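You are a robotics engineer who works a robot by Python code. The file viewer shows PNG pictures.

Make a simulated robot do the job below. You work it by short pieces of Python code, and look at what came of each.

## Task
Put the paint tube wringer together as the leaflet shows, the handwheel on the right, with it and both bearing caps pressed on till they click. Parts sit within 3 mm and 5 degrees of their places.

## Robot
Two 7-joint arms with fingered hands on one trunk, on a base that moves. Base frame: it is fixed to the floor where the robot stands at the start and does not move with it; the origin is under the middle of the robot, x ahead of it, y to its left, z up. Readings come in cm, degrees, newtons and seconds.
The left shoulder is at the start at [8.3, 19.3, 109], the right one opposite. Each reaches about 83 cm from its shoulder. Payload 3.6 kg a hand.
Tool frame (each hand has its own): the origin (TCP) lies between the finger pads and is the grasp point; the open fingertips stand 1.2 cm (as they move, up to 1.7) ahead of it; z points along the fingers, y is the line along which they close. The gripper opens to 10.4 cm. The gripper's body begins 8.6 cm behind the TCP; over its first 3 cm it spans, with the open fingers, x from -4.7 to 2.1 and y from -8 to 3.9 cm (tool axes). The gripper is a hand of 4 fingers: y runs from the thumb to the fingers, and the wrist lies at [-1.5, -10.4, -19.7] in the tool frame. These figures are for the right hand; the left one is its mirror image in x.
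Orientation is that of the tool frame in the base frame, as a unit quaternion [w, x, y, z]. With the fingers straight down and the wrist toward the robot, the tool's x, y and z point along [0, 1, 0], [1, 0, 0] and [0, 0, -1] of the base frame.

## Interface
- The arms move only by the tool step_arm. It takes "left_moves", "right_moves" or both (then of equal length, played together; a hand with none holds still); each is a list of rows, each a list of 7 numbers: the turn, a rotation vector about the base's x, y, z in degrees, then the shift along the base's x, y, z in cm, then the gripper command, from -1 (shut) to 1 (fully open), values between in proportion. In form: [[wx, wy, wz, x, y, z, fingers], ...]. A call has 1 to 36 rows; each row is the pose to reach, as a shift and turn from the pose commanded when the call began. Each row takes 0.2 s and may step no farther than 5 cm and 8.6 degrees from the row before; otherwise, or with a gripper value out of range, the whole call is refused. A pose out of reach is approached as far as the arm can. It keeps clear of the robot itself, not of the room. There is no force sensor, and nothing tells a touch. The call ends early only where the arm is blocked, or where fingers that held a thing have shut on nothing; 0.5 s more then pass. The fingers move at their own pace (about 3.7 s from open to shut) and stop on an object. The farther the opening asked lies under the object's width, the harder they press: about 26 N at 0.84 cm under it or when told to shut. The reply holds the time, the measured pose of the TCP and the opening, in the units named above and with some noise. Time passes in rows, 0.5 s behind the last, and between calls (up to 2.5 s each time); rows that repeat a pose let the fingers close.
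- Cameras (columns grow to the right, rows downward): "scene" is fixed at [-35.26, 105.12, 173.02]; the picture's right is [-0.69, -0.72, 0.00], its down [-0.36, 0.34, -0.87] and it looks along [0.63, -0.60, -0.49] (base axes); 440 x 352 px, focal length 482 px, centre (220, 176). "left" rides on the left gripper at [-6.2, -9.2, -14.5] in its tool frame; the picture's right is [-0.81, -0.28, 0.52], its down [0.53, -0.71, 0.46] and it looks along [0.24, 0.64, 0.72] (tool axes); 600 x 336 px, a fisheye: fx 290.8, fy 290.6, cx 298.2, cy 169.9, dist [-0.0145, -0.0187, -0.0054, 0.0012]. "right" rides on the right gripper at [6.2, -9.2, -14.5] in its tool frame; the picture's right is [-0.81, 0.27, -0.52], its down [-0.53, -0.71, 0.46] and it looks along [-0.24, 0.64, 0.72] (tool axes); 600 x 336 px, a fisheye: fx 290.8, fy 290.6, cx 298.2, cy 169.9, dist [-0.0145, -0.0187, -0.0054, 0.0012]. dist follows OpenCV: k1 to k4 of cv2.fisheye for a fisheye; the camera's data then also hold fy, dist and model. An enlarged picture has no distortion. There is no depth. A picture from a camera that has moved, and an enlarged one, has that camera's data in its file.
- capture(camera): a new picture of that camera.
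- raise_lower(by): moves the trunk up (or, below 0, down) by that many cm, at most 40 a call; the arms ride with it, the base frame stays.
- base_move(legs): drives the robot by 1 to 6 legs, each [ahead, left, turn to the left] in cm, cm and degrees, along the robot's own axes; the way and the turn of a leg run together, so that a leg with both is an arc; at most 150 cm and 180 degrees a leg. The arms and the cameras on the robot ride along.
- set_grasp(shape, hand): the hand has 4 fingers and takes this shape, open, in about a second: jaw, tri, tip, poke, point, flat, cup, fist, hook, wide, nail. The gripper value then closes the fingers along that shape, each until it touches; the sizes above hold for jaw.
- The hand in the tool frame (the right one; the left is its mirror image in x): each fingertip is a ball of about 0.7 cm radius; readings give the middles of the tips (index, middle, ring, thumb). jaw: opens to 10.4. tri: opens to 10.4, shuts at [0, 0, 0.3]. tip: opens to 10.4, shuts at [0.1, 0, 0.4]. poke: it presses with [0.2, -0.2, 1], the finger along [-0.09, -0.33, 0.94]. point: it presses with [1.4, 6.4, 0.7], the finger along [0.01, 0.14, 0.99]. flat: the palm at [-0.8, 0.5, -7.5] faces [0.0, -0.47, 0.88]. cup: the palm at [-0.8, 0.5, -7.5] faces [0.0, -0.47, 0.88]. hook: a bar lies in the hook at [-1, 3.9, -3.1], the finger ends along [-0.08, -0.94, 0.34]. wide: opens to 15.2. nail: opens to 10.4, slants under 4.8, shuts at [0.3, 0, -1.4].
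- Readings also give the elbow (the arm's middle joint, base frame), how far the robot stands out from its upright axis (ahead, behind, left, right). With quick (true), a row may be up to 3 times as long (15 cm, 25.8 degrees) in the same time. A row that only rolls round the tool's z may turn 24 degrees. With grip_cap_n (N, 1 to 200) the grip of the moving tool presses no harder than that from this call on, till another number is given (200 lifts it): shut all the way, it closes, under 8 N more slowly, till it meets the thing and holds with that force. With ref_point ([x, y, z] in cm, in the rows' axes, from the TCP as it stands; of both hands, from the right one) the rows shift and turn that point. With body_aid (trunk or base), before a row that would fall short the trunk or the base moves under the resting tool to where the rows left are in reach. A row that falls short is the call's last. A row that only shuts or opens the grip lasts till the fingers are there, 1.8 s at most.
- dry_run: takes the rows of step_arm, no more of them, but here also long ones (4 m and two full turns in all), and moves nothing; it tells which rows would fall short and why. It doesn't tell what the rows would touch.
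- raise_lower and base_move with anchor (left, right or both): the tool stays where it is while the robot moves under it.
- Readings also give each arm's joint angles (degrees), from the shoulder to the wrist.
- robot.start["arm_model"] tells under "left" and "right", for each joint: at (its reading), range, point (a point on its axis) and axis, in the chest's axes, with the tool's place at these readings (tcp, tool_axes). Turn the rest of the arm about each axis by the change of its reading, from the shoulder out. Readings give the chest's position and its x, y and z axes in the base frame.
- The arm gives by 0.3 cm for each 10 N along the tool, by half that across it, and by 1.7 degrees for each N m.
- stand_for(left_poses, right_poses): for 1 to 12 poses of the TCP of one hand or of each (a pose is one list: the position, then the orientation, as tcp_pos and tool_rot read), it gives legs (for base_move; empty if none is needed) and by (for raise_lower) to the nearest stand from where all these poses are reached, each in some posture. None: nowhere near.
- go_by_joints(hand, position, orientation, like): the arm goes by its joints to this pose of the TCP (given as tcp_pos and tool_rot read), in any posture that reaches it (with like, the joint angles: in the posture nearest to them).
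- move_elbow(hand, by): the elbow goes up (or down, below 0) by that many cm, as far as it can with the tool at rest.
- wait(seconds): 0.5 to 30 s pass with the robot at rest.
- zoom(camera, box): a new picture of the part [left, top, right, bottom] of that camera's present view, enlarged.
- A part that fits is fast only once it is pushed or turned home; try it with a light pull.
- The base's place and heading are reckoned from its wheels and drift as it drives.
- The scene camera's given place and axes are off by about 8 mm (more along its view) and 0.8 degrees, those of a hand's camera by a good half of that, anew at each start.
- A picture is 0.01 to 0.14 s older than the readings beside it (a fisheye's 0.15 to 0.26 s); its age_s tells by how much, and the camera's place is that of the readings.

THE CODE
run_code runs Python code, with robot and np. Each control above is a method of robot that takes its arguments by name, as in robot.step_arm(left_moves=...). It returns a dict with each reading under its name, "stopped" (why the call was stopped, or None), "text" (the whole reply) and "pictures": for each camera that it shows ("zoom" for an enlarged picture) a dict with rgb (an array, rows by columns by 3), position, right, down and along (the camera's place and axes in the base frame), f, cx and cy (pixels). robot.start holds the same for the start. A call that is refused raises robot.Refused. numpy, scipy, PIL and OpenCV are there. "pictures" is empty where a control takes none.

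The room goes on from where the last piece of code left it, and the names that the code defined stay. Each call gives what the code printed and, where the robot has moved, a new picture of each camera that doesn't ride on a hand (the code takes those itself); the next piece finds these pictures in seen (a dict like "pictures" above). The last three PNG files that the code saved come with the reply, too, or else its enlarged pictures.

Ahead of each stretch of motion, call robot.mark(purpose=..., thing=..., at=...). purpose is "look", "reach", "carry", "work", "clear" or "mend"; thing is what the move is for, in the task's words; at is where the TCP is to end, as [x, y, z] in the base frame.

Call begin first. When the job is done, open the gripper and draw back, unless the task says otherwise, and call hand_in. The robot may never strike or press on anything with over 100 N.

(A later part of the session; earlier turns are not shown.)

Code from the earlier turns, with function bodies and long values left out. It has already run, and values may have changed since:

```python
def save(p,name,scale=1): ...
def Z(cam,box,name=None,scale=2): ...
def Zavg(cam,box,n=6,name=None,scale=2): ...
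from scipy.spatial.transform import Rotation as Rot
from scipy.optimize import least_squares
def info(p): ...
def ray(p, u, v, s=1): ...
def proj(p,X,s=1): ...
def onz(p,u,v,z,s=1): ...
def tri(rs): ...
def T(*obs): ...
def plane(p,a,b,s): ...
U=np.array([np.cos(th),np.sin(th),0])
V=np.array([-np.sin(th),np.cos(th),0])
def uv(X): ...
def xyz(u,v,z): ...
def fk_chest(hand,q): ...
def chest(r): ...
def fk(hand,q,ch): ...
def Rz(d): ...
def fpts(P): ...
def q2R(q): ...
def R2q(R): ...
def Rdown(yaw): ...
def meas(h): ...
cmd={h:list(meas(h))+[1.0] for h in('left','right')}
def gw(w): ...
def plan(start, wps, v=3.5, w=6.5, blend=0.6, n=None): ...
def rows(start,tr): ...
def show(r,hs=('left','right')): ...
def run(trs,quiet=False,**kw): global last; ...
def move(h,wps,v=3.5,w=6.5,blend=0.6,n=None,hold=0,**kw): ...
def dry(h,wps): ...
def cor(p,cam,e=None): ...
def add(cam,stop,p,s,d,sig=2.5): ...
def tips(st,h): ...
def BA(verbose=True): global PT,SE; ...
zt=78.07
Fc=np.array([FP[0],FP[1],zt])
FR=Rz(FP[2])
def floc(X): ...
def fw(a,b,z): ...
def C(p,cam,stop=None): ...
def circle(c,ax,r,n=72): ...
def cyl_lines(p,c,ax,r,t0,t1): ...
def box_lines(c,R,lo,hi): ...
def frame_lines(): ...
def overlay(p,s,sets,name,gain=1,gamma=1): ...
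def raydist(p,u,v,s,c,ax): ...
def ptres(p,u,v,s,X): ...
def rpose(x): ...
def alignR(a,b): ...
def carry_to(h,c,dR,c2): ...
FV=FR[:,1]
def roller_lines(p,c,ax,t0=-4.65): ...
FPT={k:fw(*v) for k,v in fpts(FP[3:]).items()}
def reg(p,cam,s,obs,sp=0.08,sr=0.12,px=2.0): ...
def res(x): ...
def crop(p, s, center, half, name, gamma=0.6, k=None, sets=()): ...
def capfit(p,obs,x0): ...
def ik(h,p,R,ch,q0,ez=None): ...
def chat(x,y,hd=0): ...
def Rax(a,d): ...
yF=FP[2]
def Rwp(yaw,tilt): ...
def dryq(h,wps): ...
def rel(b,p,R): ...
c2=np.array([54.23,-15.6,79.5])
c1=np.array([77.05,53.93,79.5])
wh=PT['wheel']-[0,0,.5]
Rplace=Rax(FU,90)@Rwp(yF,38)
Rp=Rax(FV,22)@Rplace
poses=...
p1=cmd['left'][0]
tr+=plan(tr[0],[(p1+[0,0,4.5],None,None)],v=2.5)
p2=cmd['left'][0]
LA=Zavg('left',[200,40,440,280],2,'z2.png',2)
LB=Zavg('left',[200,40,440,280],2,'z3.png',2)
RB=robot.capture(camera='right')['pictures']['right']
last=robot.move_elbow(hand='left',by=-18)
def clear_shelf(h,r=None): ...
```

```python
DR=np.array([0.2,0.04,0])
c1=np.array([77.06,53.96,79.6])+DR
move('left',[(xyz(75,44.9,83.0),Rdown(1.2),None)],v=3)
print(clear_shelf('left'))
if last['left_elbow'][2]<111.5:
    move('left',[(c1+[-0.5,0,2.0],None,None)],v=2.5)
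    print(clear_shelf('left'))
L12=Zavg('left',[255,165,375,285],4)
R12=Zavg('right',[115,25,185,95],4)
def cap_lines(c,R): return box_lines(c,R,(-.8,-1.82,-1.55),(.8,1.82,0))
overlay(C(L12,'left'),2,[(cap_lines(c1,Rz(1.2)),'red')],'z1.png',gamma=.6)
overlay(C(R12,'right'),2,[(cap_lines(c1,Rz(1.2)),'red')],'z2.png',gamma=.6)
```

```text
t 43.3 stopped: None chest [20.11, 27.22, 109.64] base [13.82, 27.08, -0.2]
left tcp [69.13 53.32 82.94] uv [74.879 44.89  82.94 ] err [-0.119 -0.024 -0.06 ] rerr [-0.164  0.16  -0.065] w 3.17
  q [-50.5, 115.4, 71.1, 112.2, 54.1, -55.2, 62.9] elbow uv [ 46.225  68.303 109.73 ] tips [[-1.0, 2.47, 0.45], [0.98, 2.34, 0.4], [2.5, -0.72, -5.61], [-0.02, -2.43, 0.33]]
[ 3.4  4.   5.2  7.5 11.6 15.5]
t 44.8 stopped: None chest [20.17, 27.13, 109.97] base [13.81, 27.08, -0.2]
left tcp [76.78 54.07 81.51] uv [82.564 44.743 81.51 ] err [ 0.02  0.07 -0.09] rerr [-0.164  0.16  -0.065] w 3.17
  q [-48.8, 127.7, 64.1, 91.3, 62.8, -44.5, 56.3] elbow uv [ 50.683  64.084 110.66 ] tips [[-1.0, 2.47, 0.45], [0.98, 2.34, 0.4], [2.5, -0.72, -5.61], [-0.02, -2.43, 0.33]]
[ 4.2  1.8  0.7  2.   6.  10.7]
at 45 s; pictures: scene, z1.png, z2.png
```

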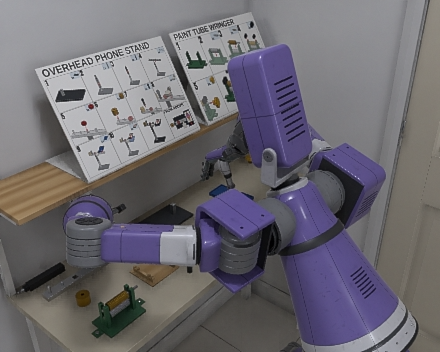

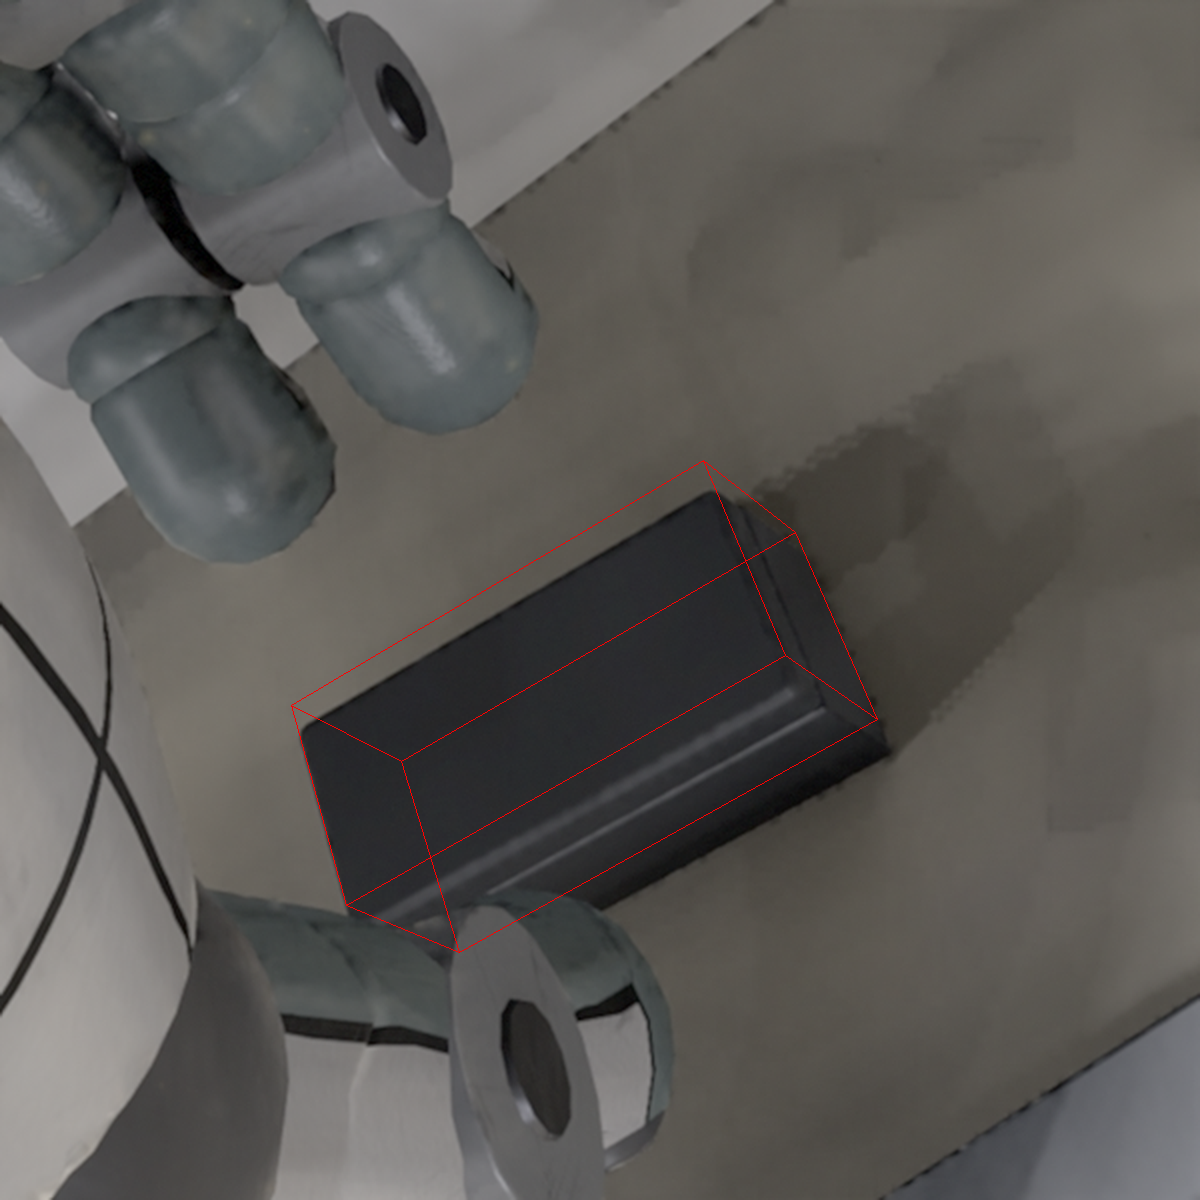

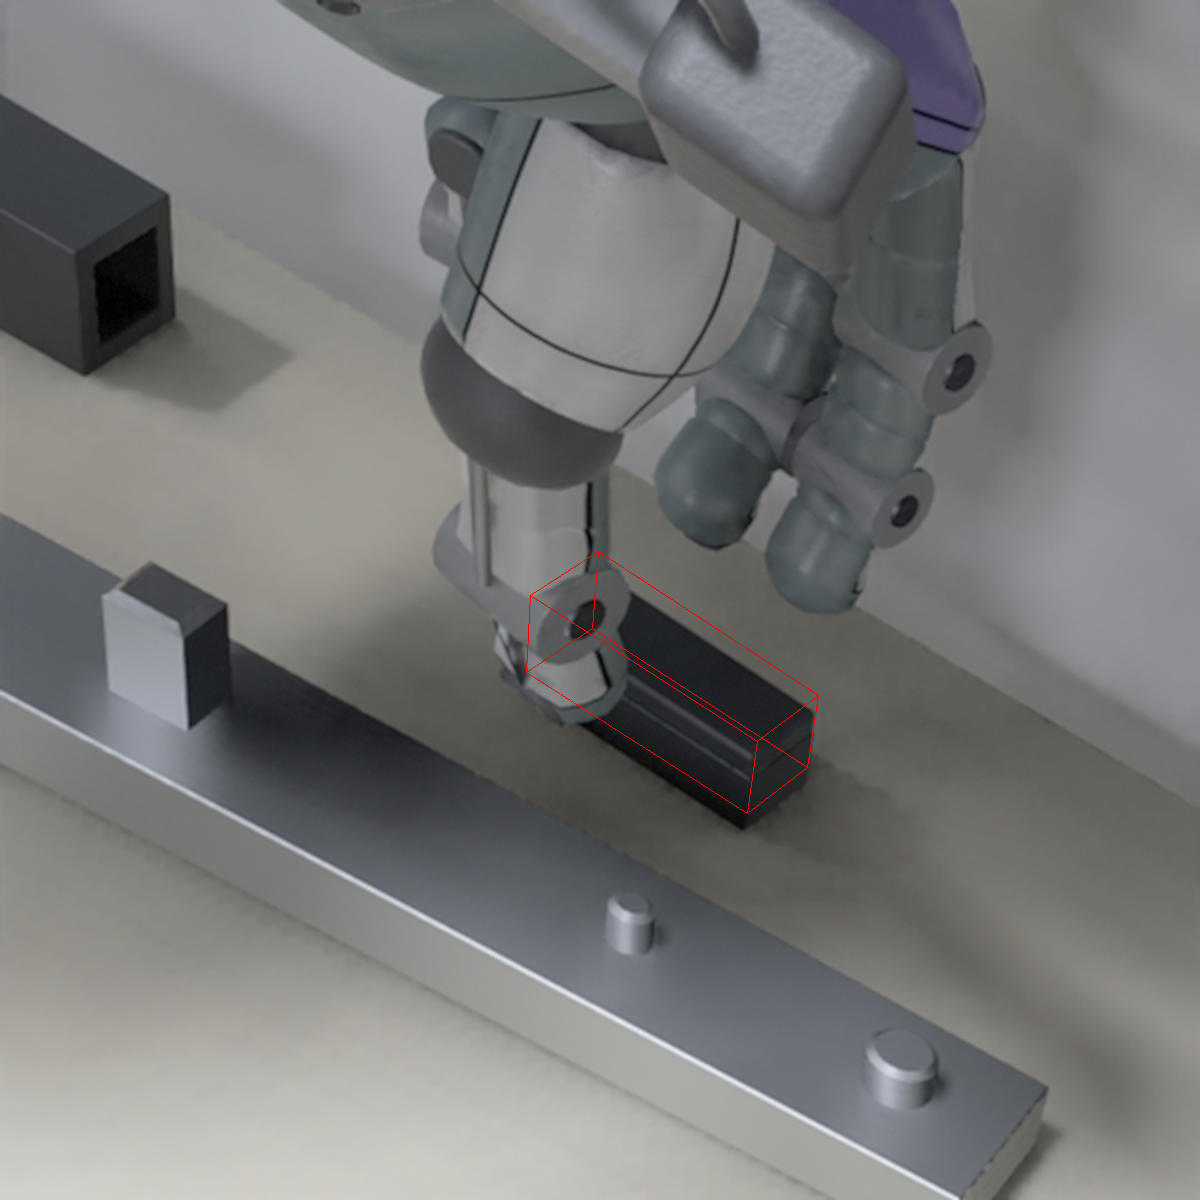

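```python
CD=np.array([.8,1.82,1.55])
def cappose(views,c0,R0,sig_z=None,sig_t=None,CDv=None):
    # views: (pic,scale,{(sx,sy,top1/bottom0):(u,v)},px); c = centre of top
    d=CD if CDv is None else CDv
    def f(x):
        R=Rot.from_rotvec(x[3:],degrees=True).as_matrix()@R0
        r=[(proj(p,c0+x[:3]+R@(np.array([k[0],k[1],k[2]-1])*d),s)[0]-v)/px for p,s,o,px in views for k,v in o.items()]
        return np.r_[np.concatenate(r),x[2]/(sig_z or 50),x[3:5]/(sig_t or 100)]
    o=least_squares(f,np.zeros(6));print('cap',o.x,'sd',np.sqrt(np.diag(np.linalg.inv(o.jac.T@o.jac))),'res',o.fun.round(1))
    return c0+o.x[:3],Rot.from_rotvec(o.x[3:],degrees=True).as_matrix()@R0
vL=(C(L12,'left'),2,{(1,-1,1):(714,486),(1,1,1):(298,730),(-1,-1,0):(890,753),(-1,-1,1):(797,690)},3)
vR=(C(R12,'right'),2,{(1,-1,1):(815,711),(-1,-1,0):(745,830),(1,-1,0):(806,783),(-1,-1,1):(754,757)},6)
cappose([vL],c1,Rz(1.2),0.01,0.01);cappose([vL],c1,Rz(1.2),None,0.01);cappose([vL,vR],c1,Rz(1.2),None,0.01)
t=tips(last,'left');print(proj(vL[0],t,2),proj(vR[0],t,2));print(onz(vR[0],1047,1088,79.38,2),onz(C(LA,'left'),748,418,79.38,2),onz(C(LB,'left'),734,425,79.38,2))
```

```text
cap [-0.225  0.002  0.001 -0.     0.    -0.684] sd [0.014 0.012 0.01  0.01  0.01  0.359] res [ 0.5  1.1  0.1 -0.  -0.3 -0.5 -0.1 -0.4  0.1 -0.   0. ]
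cap [-0.262 -0.023  0.075 -0.     0.    -0.715] sd [0.052 0.036 0.102 0.01  0.01  0.359] res [ 0.5  0.8 -0.5 -0.  -0.1 -0.4 -0.  -0.4  0.  -0.   0. ]
cap [-0.201  0.009 -0.049  0.    -0.    -0.642] sd [0.045 0.031 0.085 0.01  0.01  0.359] res [ 0.8  1.   0.8 -0.2 -0.1 -0.8  0.2 -0.6 -0.9 -1.1 -1.2 -1.5 -1.2 -1.2 -1.2 -1.3 -0.   0.  -0. ]
[[ 446.679  315.313]
 [ 224.08   467.834]
 [-581.826  704.823]
 [ 532.21  1037.107]] [[819.879 557.607]
 [695.002 478.461]
 [479.505 128.96 ]
 [557.703 646.903]]
[73.888 45.559 79.38 ] [74.033 45.728 79.38 ] [74.27  45.711 79.38 ]
at 45 s; pictures: none, as the robot has not moved
```

```python
c1=c1+[-0.22,0,0]
g=np.array([c1[0]+0.03,c1[1]-0.03,79.55])
tr=plan(cmd['left'],[(g+[0,0,1.2],Rdown(0.6),None),(g,None,gw(2.8))],v=1.0,blend=0.3)
tr+=[(tr[-1][0],tr[-1][1],-1)]*2
r=run({'left':tr},grip_cap_n=15);print(clear_shelf('left'))
L13=Zavg('left',[245,155,365,275],4);R13=Zavg('right',[115,25,185,95],4)
overlay(C(L13,'left'),2,[(cap_lines(c1,Rz(.6)),'red')],'z1.png',gamma=.6)
overlay(C(R13,'right'),2,[],'z2.png',gamma=.6)
```

```text
t 47.8 stopped: None chest [20.16, 27.12, 109.97] base [13.82, 27.08, -0.2]
left tcp [77.1  53.96 79.49] uv [82.869 44.596 79.49 ] err [ 0.03 -0.01 -0.06] rerr [ 0.164 -0.323  0.048] w 1.03
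  q [-51.0, 128.8, 63.3, 89.8, 60.2, -42.0, 57.9] elbow uv [ 51.03   63.611 109.79 ] tips [[-0.87, 1.03, 0.44], [0.85, 1.31, 0.35], [2.52, -0.65, -6.2], [0.03, -1.49, 0.27]]
[ 6.2  3.6  2.   2.7  6.  10.2]
at 48 s; pictures: scene, z1.png, z2.png
```

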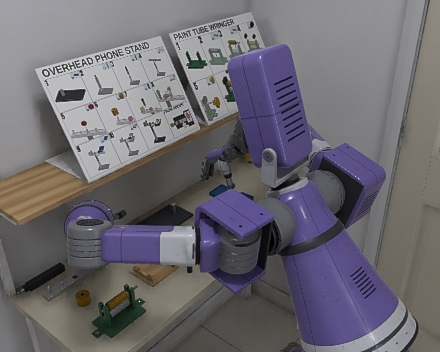

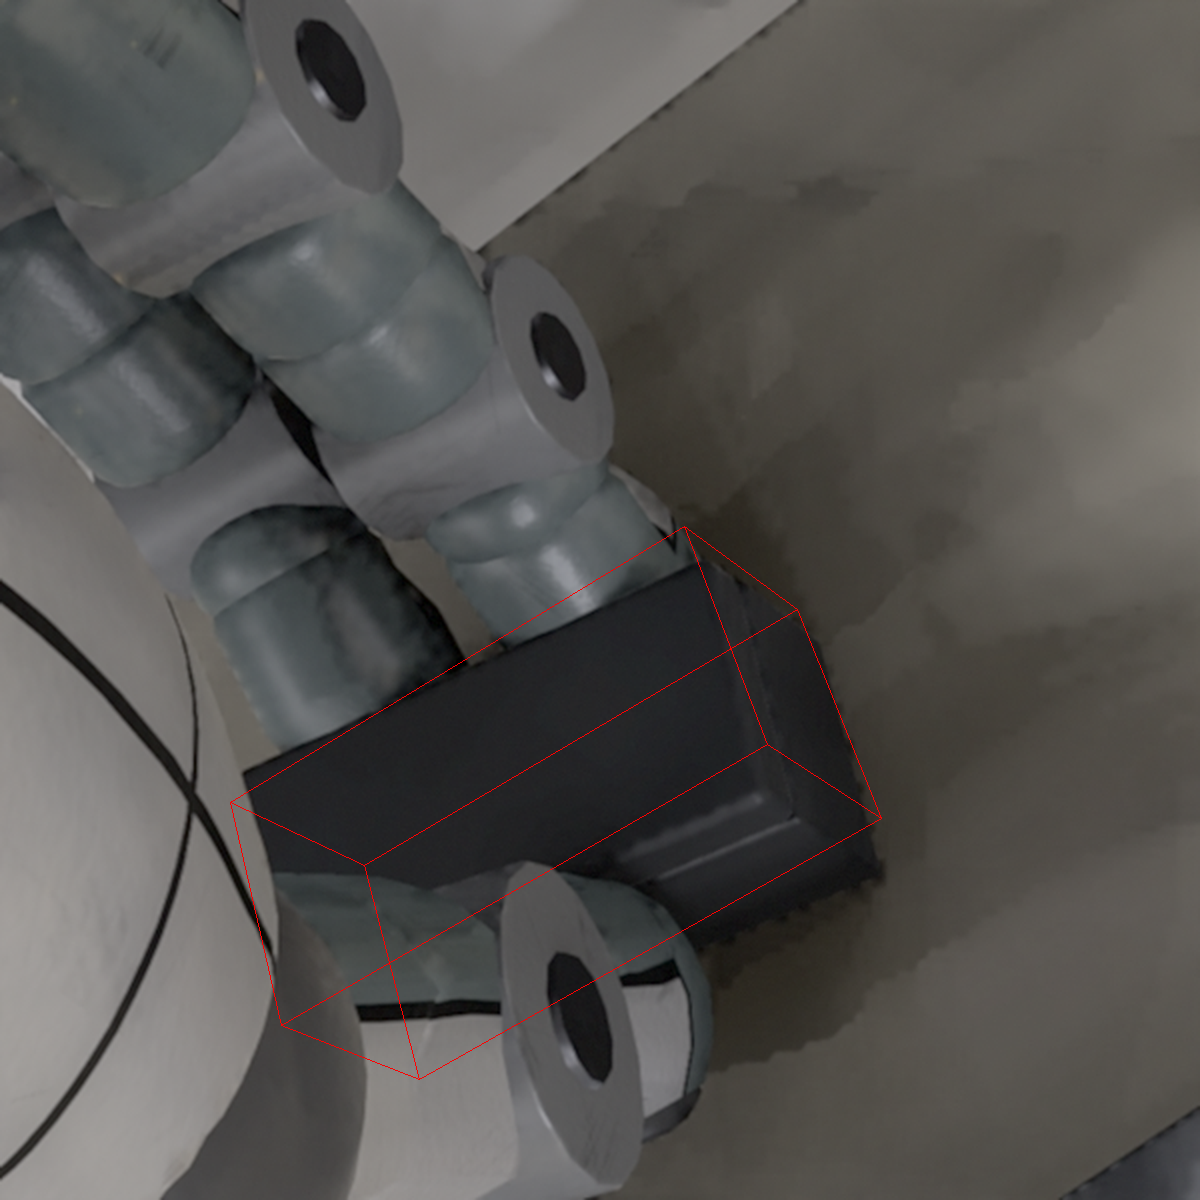

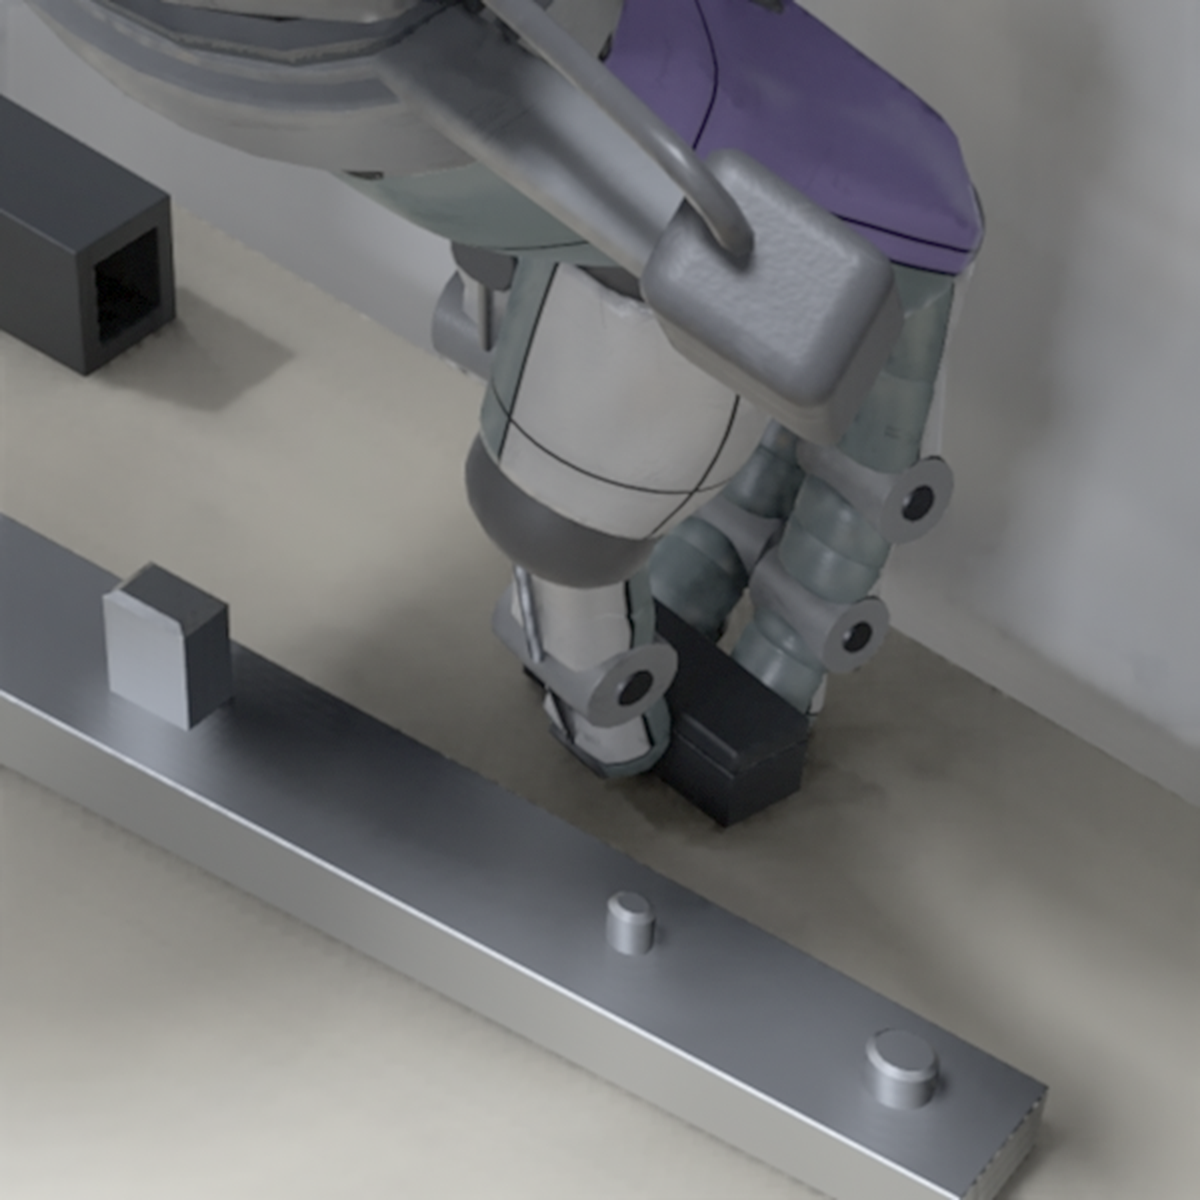

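```python
vL=(C(L13,'left'),2,{(1,-1,1):(703,557),(-1,-1,0):(884,873),(-1,-1,1):(763,797)},3)
cc,Rc=cappose([vL],c1,Rz(-6),0.05,0.5)
dR=Rz(yF-90)@Rc.T
tgt,Rt,_=carry_to('left',cc,dR,fw(0,4.2,10.05)+[0.1,0,0])
robot.mark(purpose='carry',thing='bearing cap',at=[float(a) for a in fw(0,4.2,8.1)])
p0=cmd['left'][0]
wp=[(p0-0.5*U+[0,0,1.3],None,None),(p0-2*U+[0,0,2.0],None,None),(xyz(72,45,82.3),None,None),(xyz(64,51,88.7),Rdown(-25),None),(tgt+1.2*U-1*V+[0,0,1.2],Rz(8)@Rt,None),(tgt,Rt,None)]
print(dryq('left',wp))
tr=plan(cmd['left'],wp[:2],v=0.8,blend=0.2,n=3)
tr+=plan(tr[-1],wp[2:],v=3,w=6.5,blend=0.5)
r=run({'left':tr});print(clear_shelf('left'))
L14=Zavg('left',[255,165,395,305],4);overlay(L14,2,[],'z1.png',gamma=.6)
R14=Zavg('right',[0,70,30,130],4);overlay(R14,2,[],'z2.png',gamma=.6)
S14=Zavg('scene',[70,265,143,323],4);overlay(S14,2.5,[],'z3.png',gamma=.7)
```

```text
cap [-0.109  0.021  0.029 -0.215  0.272  0.283] sd [0.039 0.021 0.048 0.442 0.445 0.89 ] res [ 0.6  1.2 -1.  -1.1  0.5  0.   0.6 -0.4  0.5]
every row is in reach
t 52.3 stopped: None chest [20.14, 27.24, 110.11] base [13.82, 27.08, -0.2]
left tcp [49.09 65.9  87.98] uv [56.443 59.723 87.98 ] err [-0.077 -0.009 -0.061] rerr [-0.084 -0.112  0.014] w 1.02
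  q [-28.3, 78.5, 63.8, 108.1, 120.4, -80.1, -71.4] elbow uv [ 28.12   74.548 106.2  ] tips [[-0.87, 1.03, 0.44], [0.85, 1.31, 0.35], [2.48, -0.5, -6.65], [-0.06, -1.43, 0.27]]
[ 6.5 11.7 15.5 19.9 26.4 33.5]
at 52 s; pictures: scene, z1.png, z2.png, z3.png
```

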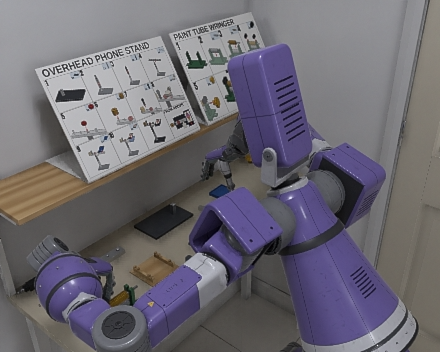

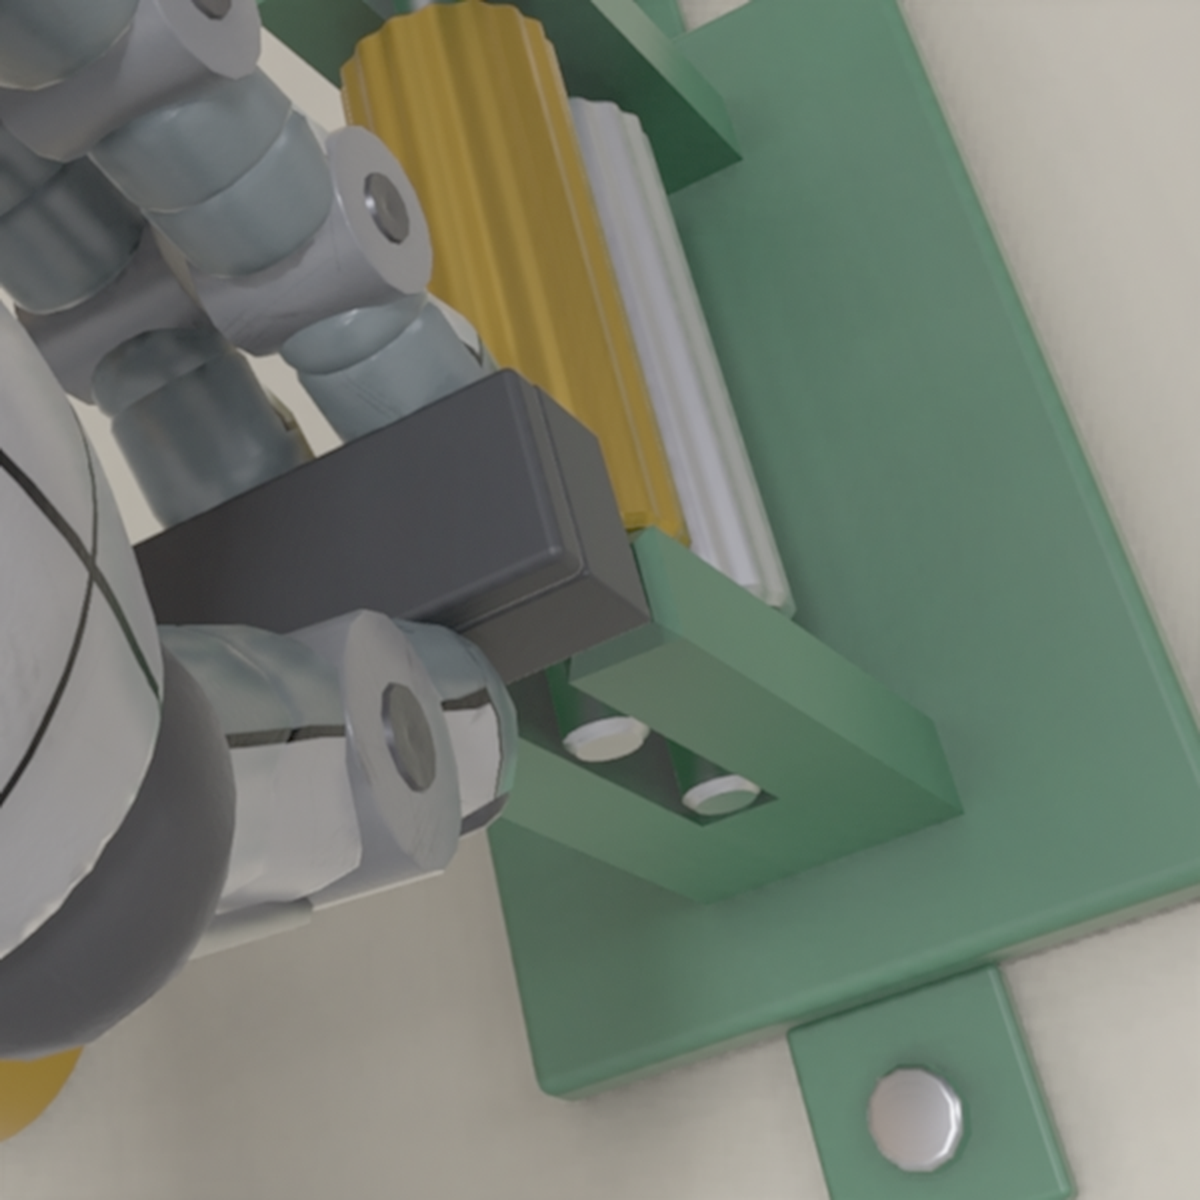

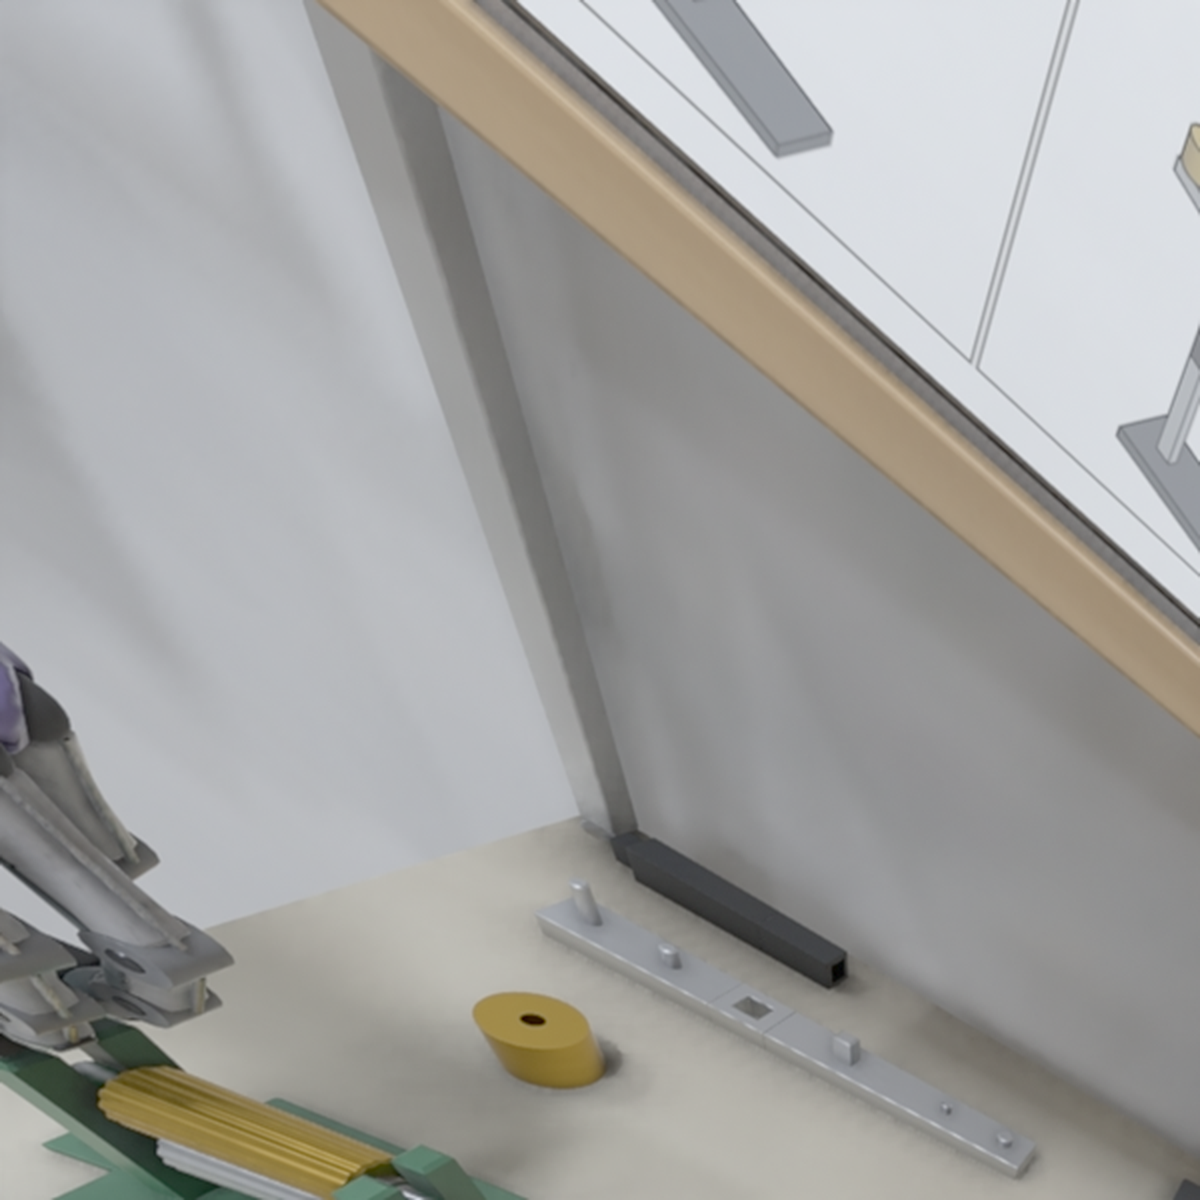

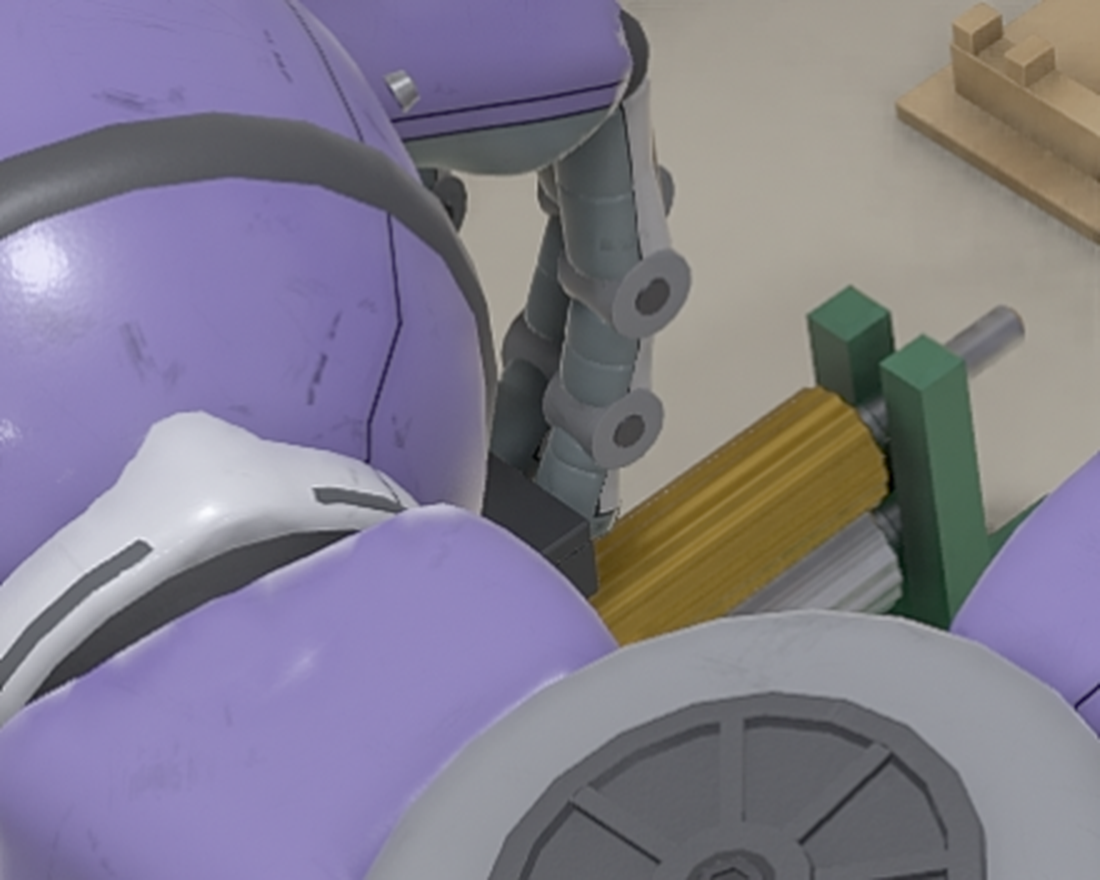

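```python
FPT['scL']=2*np.array([Fc[0],Fc[1],PT['scR'][2]])-PT['scR']
def shifted(p,d): q=dict(p);q['position']=p['position']-d;return q
pL=reg(shifted(L14,[0.1,0,0]),'left',2,{'L_front_top_fo':(668,641),'L_front_top_fi':(654,526),'L_front_top_bo':(569,682),'L_foot_fo':(963,812),'L_foot_fi':(931,718),'L_foot_bo':(702,904),'L_slot_fo':(780,798),'L_slot_bo':(702,826),'R_foot_fi':(743,158),'scL':(912,1119)},sp=0.15,sr=0.25)
pS=C(S14,'scene')
def capfit2(pts,edges,c0,R0,sig_z,sig_t=3,fixdim=False):
    # key: (sx,sy,level) level 'T','S','B'; edges: (pic,s,key1,key2,(u,v))
    def X(x,k):
        R=Rot.from_rotvec(x[3:6],degrees=True).as_matrix()@R0;hw,hl,H,lid=x[6:]
        e=0.03 if k[2]=='T' else 0
        return c0+x[:3]+R@np.array([k[0]*(hw-e),k[1]*(hl-e),{'T':-e,'S':-lid,'B':-H}[k[2]]])
    def f(x):
        r=[(proj(p,X(x,k),s)[0]-v)/px for p,s,k,v,px in pts]
        for p,s,k1,k2,v,px in edges:
            a,b=proj(p,[X(x,k1),X(x,k2)],s);d=(b-a)/np.linalg.norm(b-a);w=np.array(v)-a;r.append([(d[0]*w[1]-d[1]*w[0])/px])
        return np.r_[np.concatenate(r),x[2]/sig_z,x[3:5]/sig_t,(x[6:]-CDIM)/(np.array([.015,.02,.04,.1])*(0.2 if fixdim else 1))]
    o=least_squares(f,np.r_[np.zeros(6),CDIM]);print('cap',o.x,'\nsd ',np.sqrt(np.diag(np.linalg.inv(o.jac.T@o.jac))),'\nres',o.fun.round(1))
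    return c0+o.x[:3],Rot.from_rotvec(o.x[3:6],degrees=True).as_matrix()@R0,o.x[6:]
CDIM=np.array([.81,1.81,1.55,.35])
pts=[(pL,2,(1,-1,'S'),(536,386),2),(pL,2,(-1,-1,'S'),(584,570),2),(pL,2,(1,-1,'B'),(597,436),2),(pL,2,(-1,-1,'B'),(652,621),2),(pL,2,(-1,-1,'T'),(558,551),4),(pL,2,(1,-1,'T'),(511,366),3),(pS,2.5,(1,-1,'T'),(587,523),2),(pS,2.5,(1,-1,'B'),(597,592),2)]
edges=[(pL,2,(1,-1,'T'),(1,1,'T'),(140,541),2),(pL,2,(1,-1,'T'),(1,1,'T'),(330,451),2),(pL,2,(-1,-1,'B'),(-1,1,'B'),(510,682),2),(pL,2,(-1,-1,'S'),(-1,1,'S'),(470,626),2),(pS,2.5,(1,-1,'T'),(1,1,'T'),(495,457),2)]
cc,Rc,dm=capfit2(pts,edges,fw(0,4.2,10.04),Rz(yF-90),0.08)
print(floc(cc),Rot.from_matrix(Rc@Rz(yF-90).T).as_rotvec(degrees=True)@FR)
def cap_lines(c,R): return box_lines(c,R,(-CDIM[0],-CDIM[1],-CDIM[2]),(CDIM[0],CDIM[1],0))
CDIM=dm
overlay(pL,2,[(frame_lines(),'yellow'),(cap_lines(cc,Rc),'red')],'z1.png',gamma=.6)
```

```text
reg [-0.071 -0.18   0.164 -0.346 -0.666 -0.457] px rms 3.529452754706697
cap [ 0.179 -0.167  0.072  1.753 -2.166  1.43   0.822  1.81   1.584  0.406] 
sd  [0.033 0.025 0.047 0.723 0.627 0.384 0.007 0.02  0.028 0.026] 
res [ 0.1 -0.3  0.8  1.3  1.3  2.1 -0.7  0.4  0.3  0.7  0.4  1.9  2.9 -3.5  2.8 -3.3  1.4  2.3 -0.8 -1.8 -3.9  0.9  0.6 -0.7  0.8 -0.   0.9  0.6]
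[ 0.158  4.014 10.112] [ 1.491 -2.354  1.43 ]
at 52 s; pictures: z1.png
```

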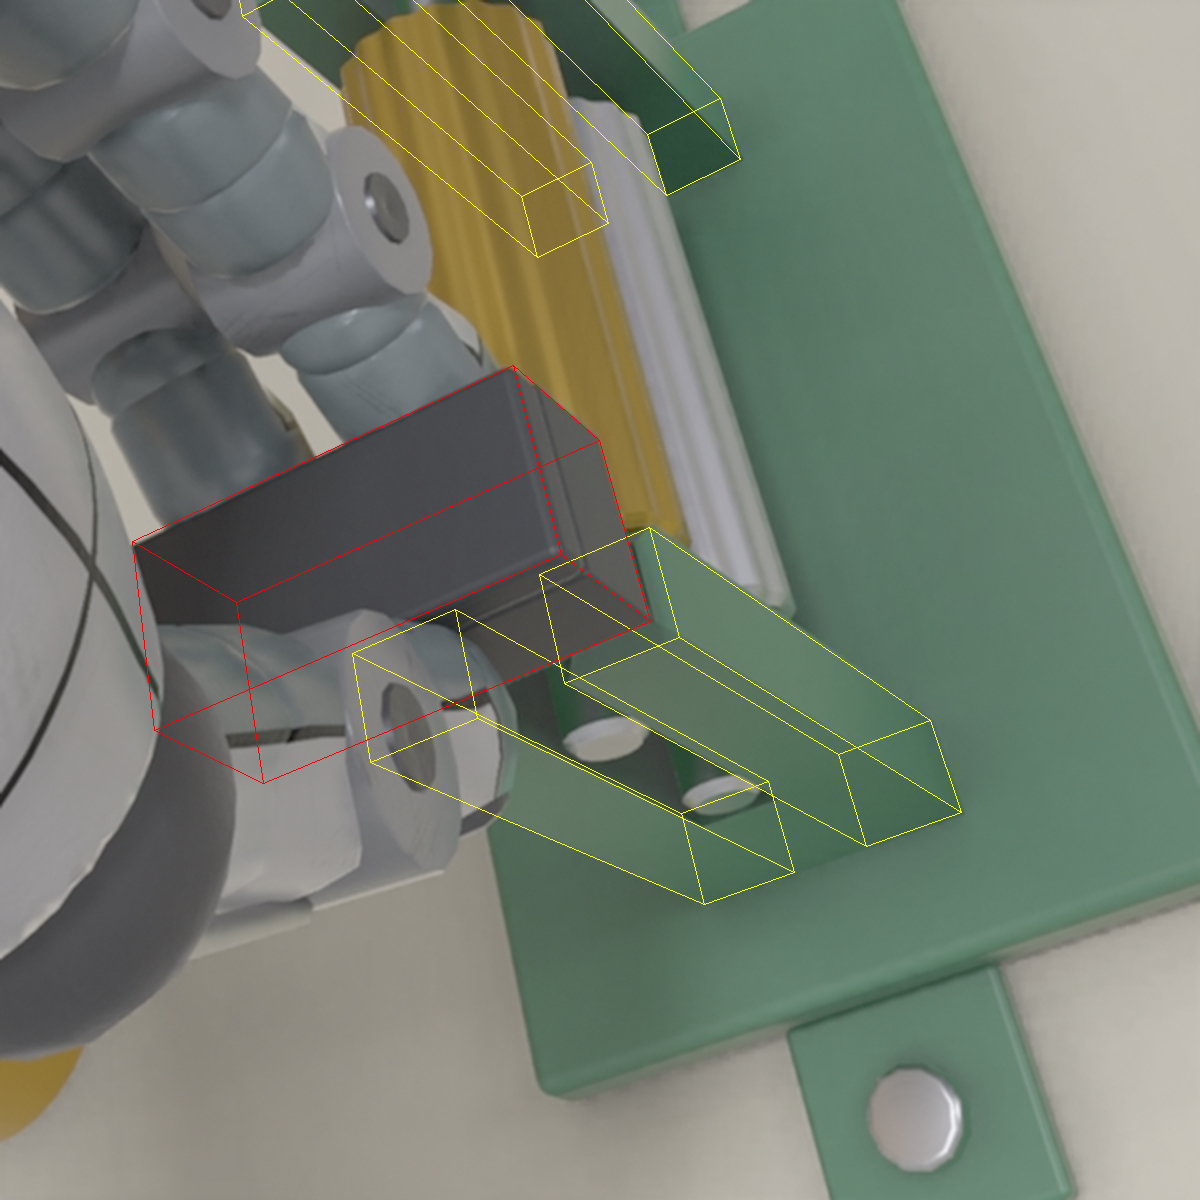

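```python
oL14={'L_front_top_fi':(654,526),'L_front_top_bo':(569,682),'L_foot_fo':(963,812),'L_foot_fi':(931,718),'L_foot_bo':(702,904),'L_slot_fo':(780,798),'L_slot_bo':(702,826),'R_foot_fi':(743,158),'scL':(912,1119)}
pL=reg(shifted(L14,[0.1,0,0]),'left',2,oL14,sp=0.15,sr=0.25)
print(proj(pL,[FPT[k] for k in oL14],2)-np.array(list(oL14.values())),proj(pL,FPT['L_front_top_fo'],2))
CDIM=np.array([.81,1.81,1.55,.35])
for P_,E_ in((pts,edges),(pts[:6],edges[:4])):
    cc,Rc,dm=capfit2(P_,E_,fw(0,4.2,10.04),Rz(yF-90),0.08)
    print(floc(cc),Rot.from_matrix(Rc@Rz(yF-90).T).as_rotvec(degrees=True)@FR,'bottom',floc(cc+Rc@[0,0,-dm[2]]))
def withpose(p,q): r=dict(p);r.update({k:q[k] for k in('position','right','down','along')});return r
L14b=Zavg('left',[290,200,350,260],6);L14w=Zavg('left',[255,125,425,325],4)
overlay(withpose(L14b,pL),2,[],'z1.png',gamma=.7,gain=1.5)
overlay(withpose(L14w,pL),2,[(frame_lines(),'yellow')],'z2.png',gamma=.7,gain=1.2)
crop(pS,2.5,(570,520),120,'z3.png',.5,sets=[(cap_lines(cc,Rc),'red')]);
```

```text
reg [-0.214 -0.129  0.202 -0.277 -0.366 -0.625] px rms 1.693027566430498
[[-0.11  -0.585]
 [-0.156 -0.112]
 [-0.664  0.168]
 [ 0.175  2.438]
 [ 2.089  0.258]
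 [-2.293 -1.114]
 [-1.773 -0.441]
 [-2.429  1.341]
 [ 4.517 -1.547]] [[684.054 635.442]]
cap [ 0.179 -0.167  0.072  1.753 -2.166  1.43   0.822  1.81   1.584  0.406] 
sd  [0.033 0.025 0.047 0.723 0.627 0.384 0.007 0.02  0.028 0.026] 
res [ 0.1 -0.3  0.8  1.3  1.3  2.1 -0.7  0.4  0.3  0.7  0.4  1.9  2.9 -3.5  2.8 -3.3  1.4  2.3 -0.8 -1.8 -3.9  0.9  0.6 -0.7  0.8 -0.   0.9  0.6]
[ 0.158  4.014 10.112] [ 1.491 -2.354  1.43 ] bottom [0.223 4.056 8.529]
cap [ 0.196 -0.19   0.06   2.131 -1.738  1.673  0.836  1.81   1.586  0.445] 
sd  [0.042 0.039 0.076 0.767 0.637 0.395 0.008 0.02  0.03  0.027] 
res [ 0.  -1.2  1.1  1.2  0.6  0.6 -1.  -0.2 -0.3  0.2 -0.5  0.5  0.6  0.7 -0.8 -1.3  0.8  0.7 -0.6  1.7 -0.   0.9  1. ]
[ 0.172  3.988 10.1  ] [ 1.916 -1.973  1.673] bottom [0.226 4.042 8.516]
at 52 s; pictures: z1.png, z2.png, z3.png
```

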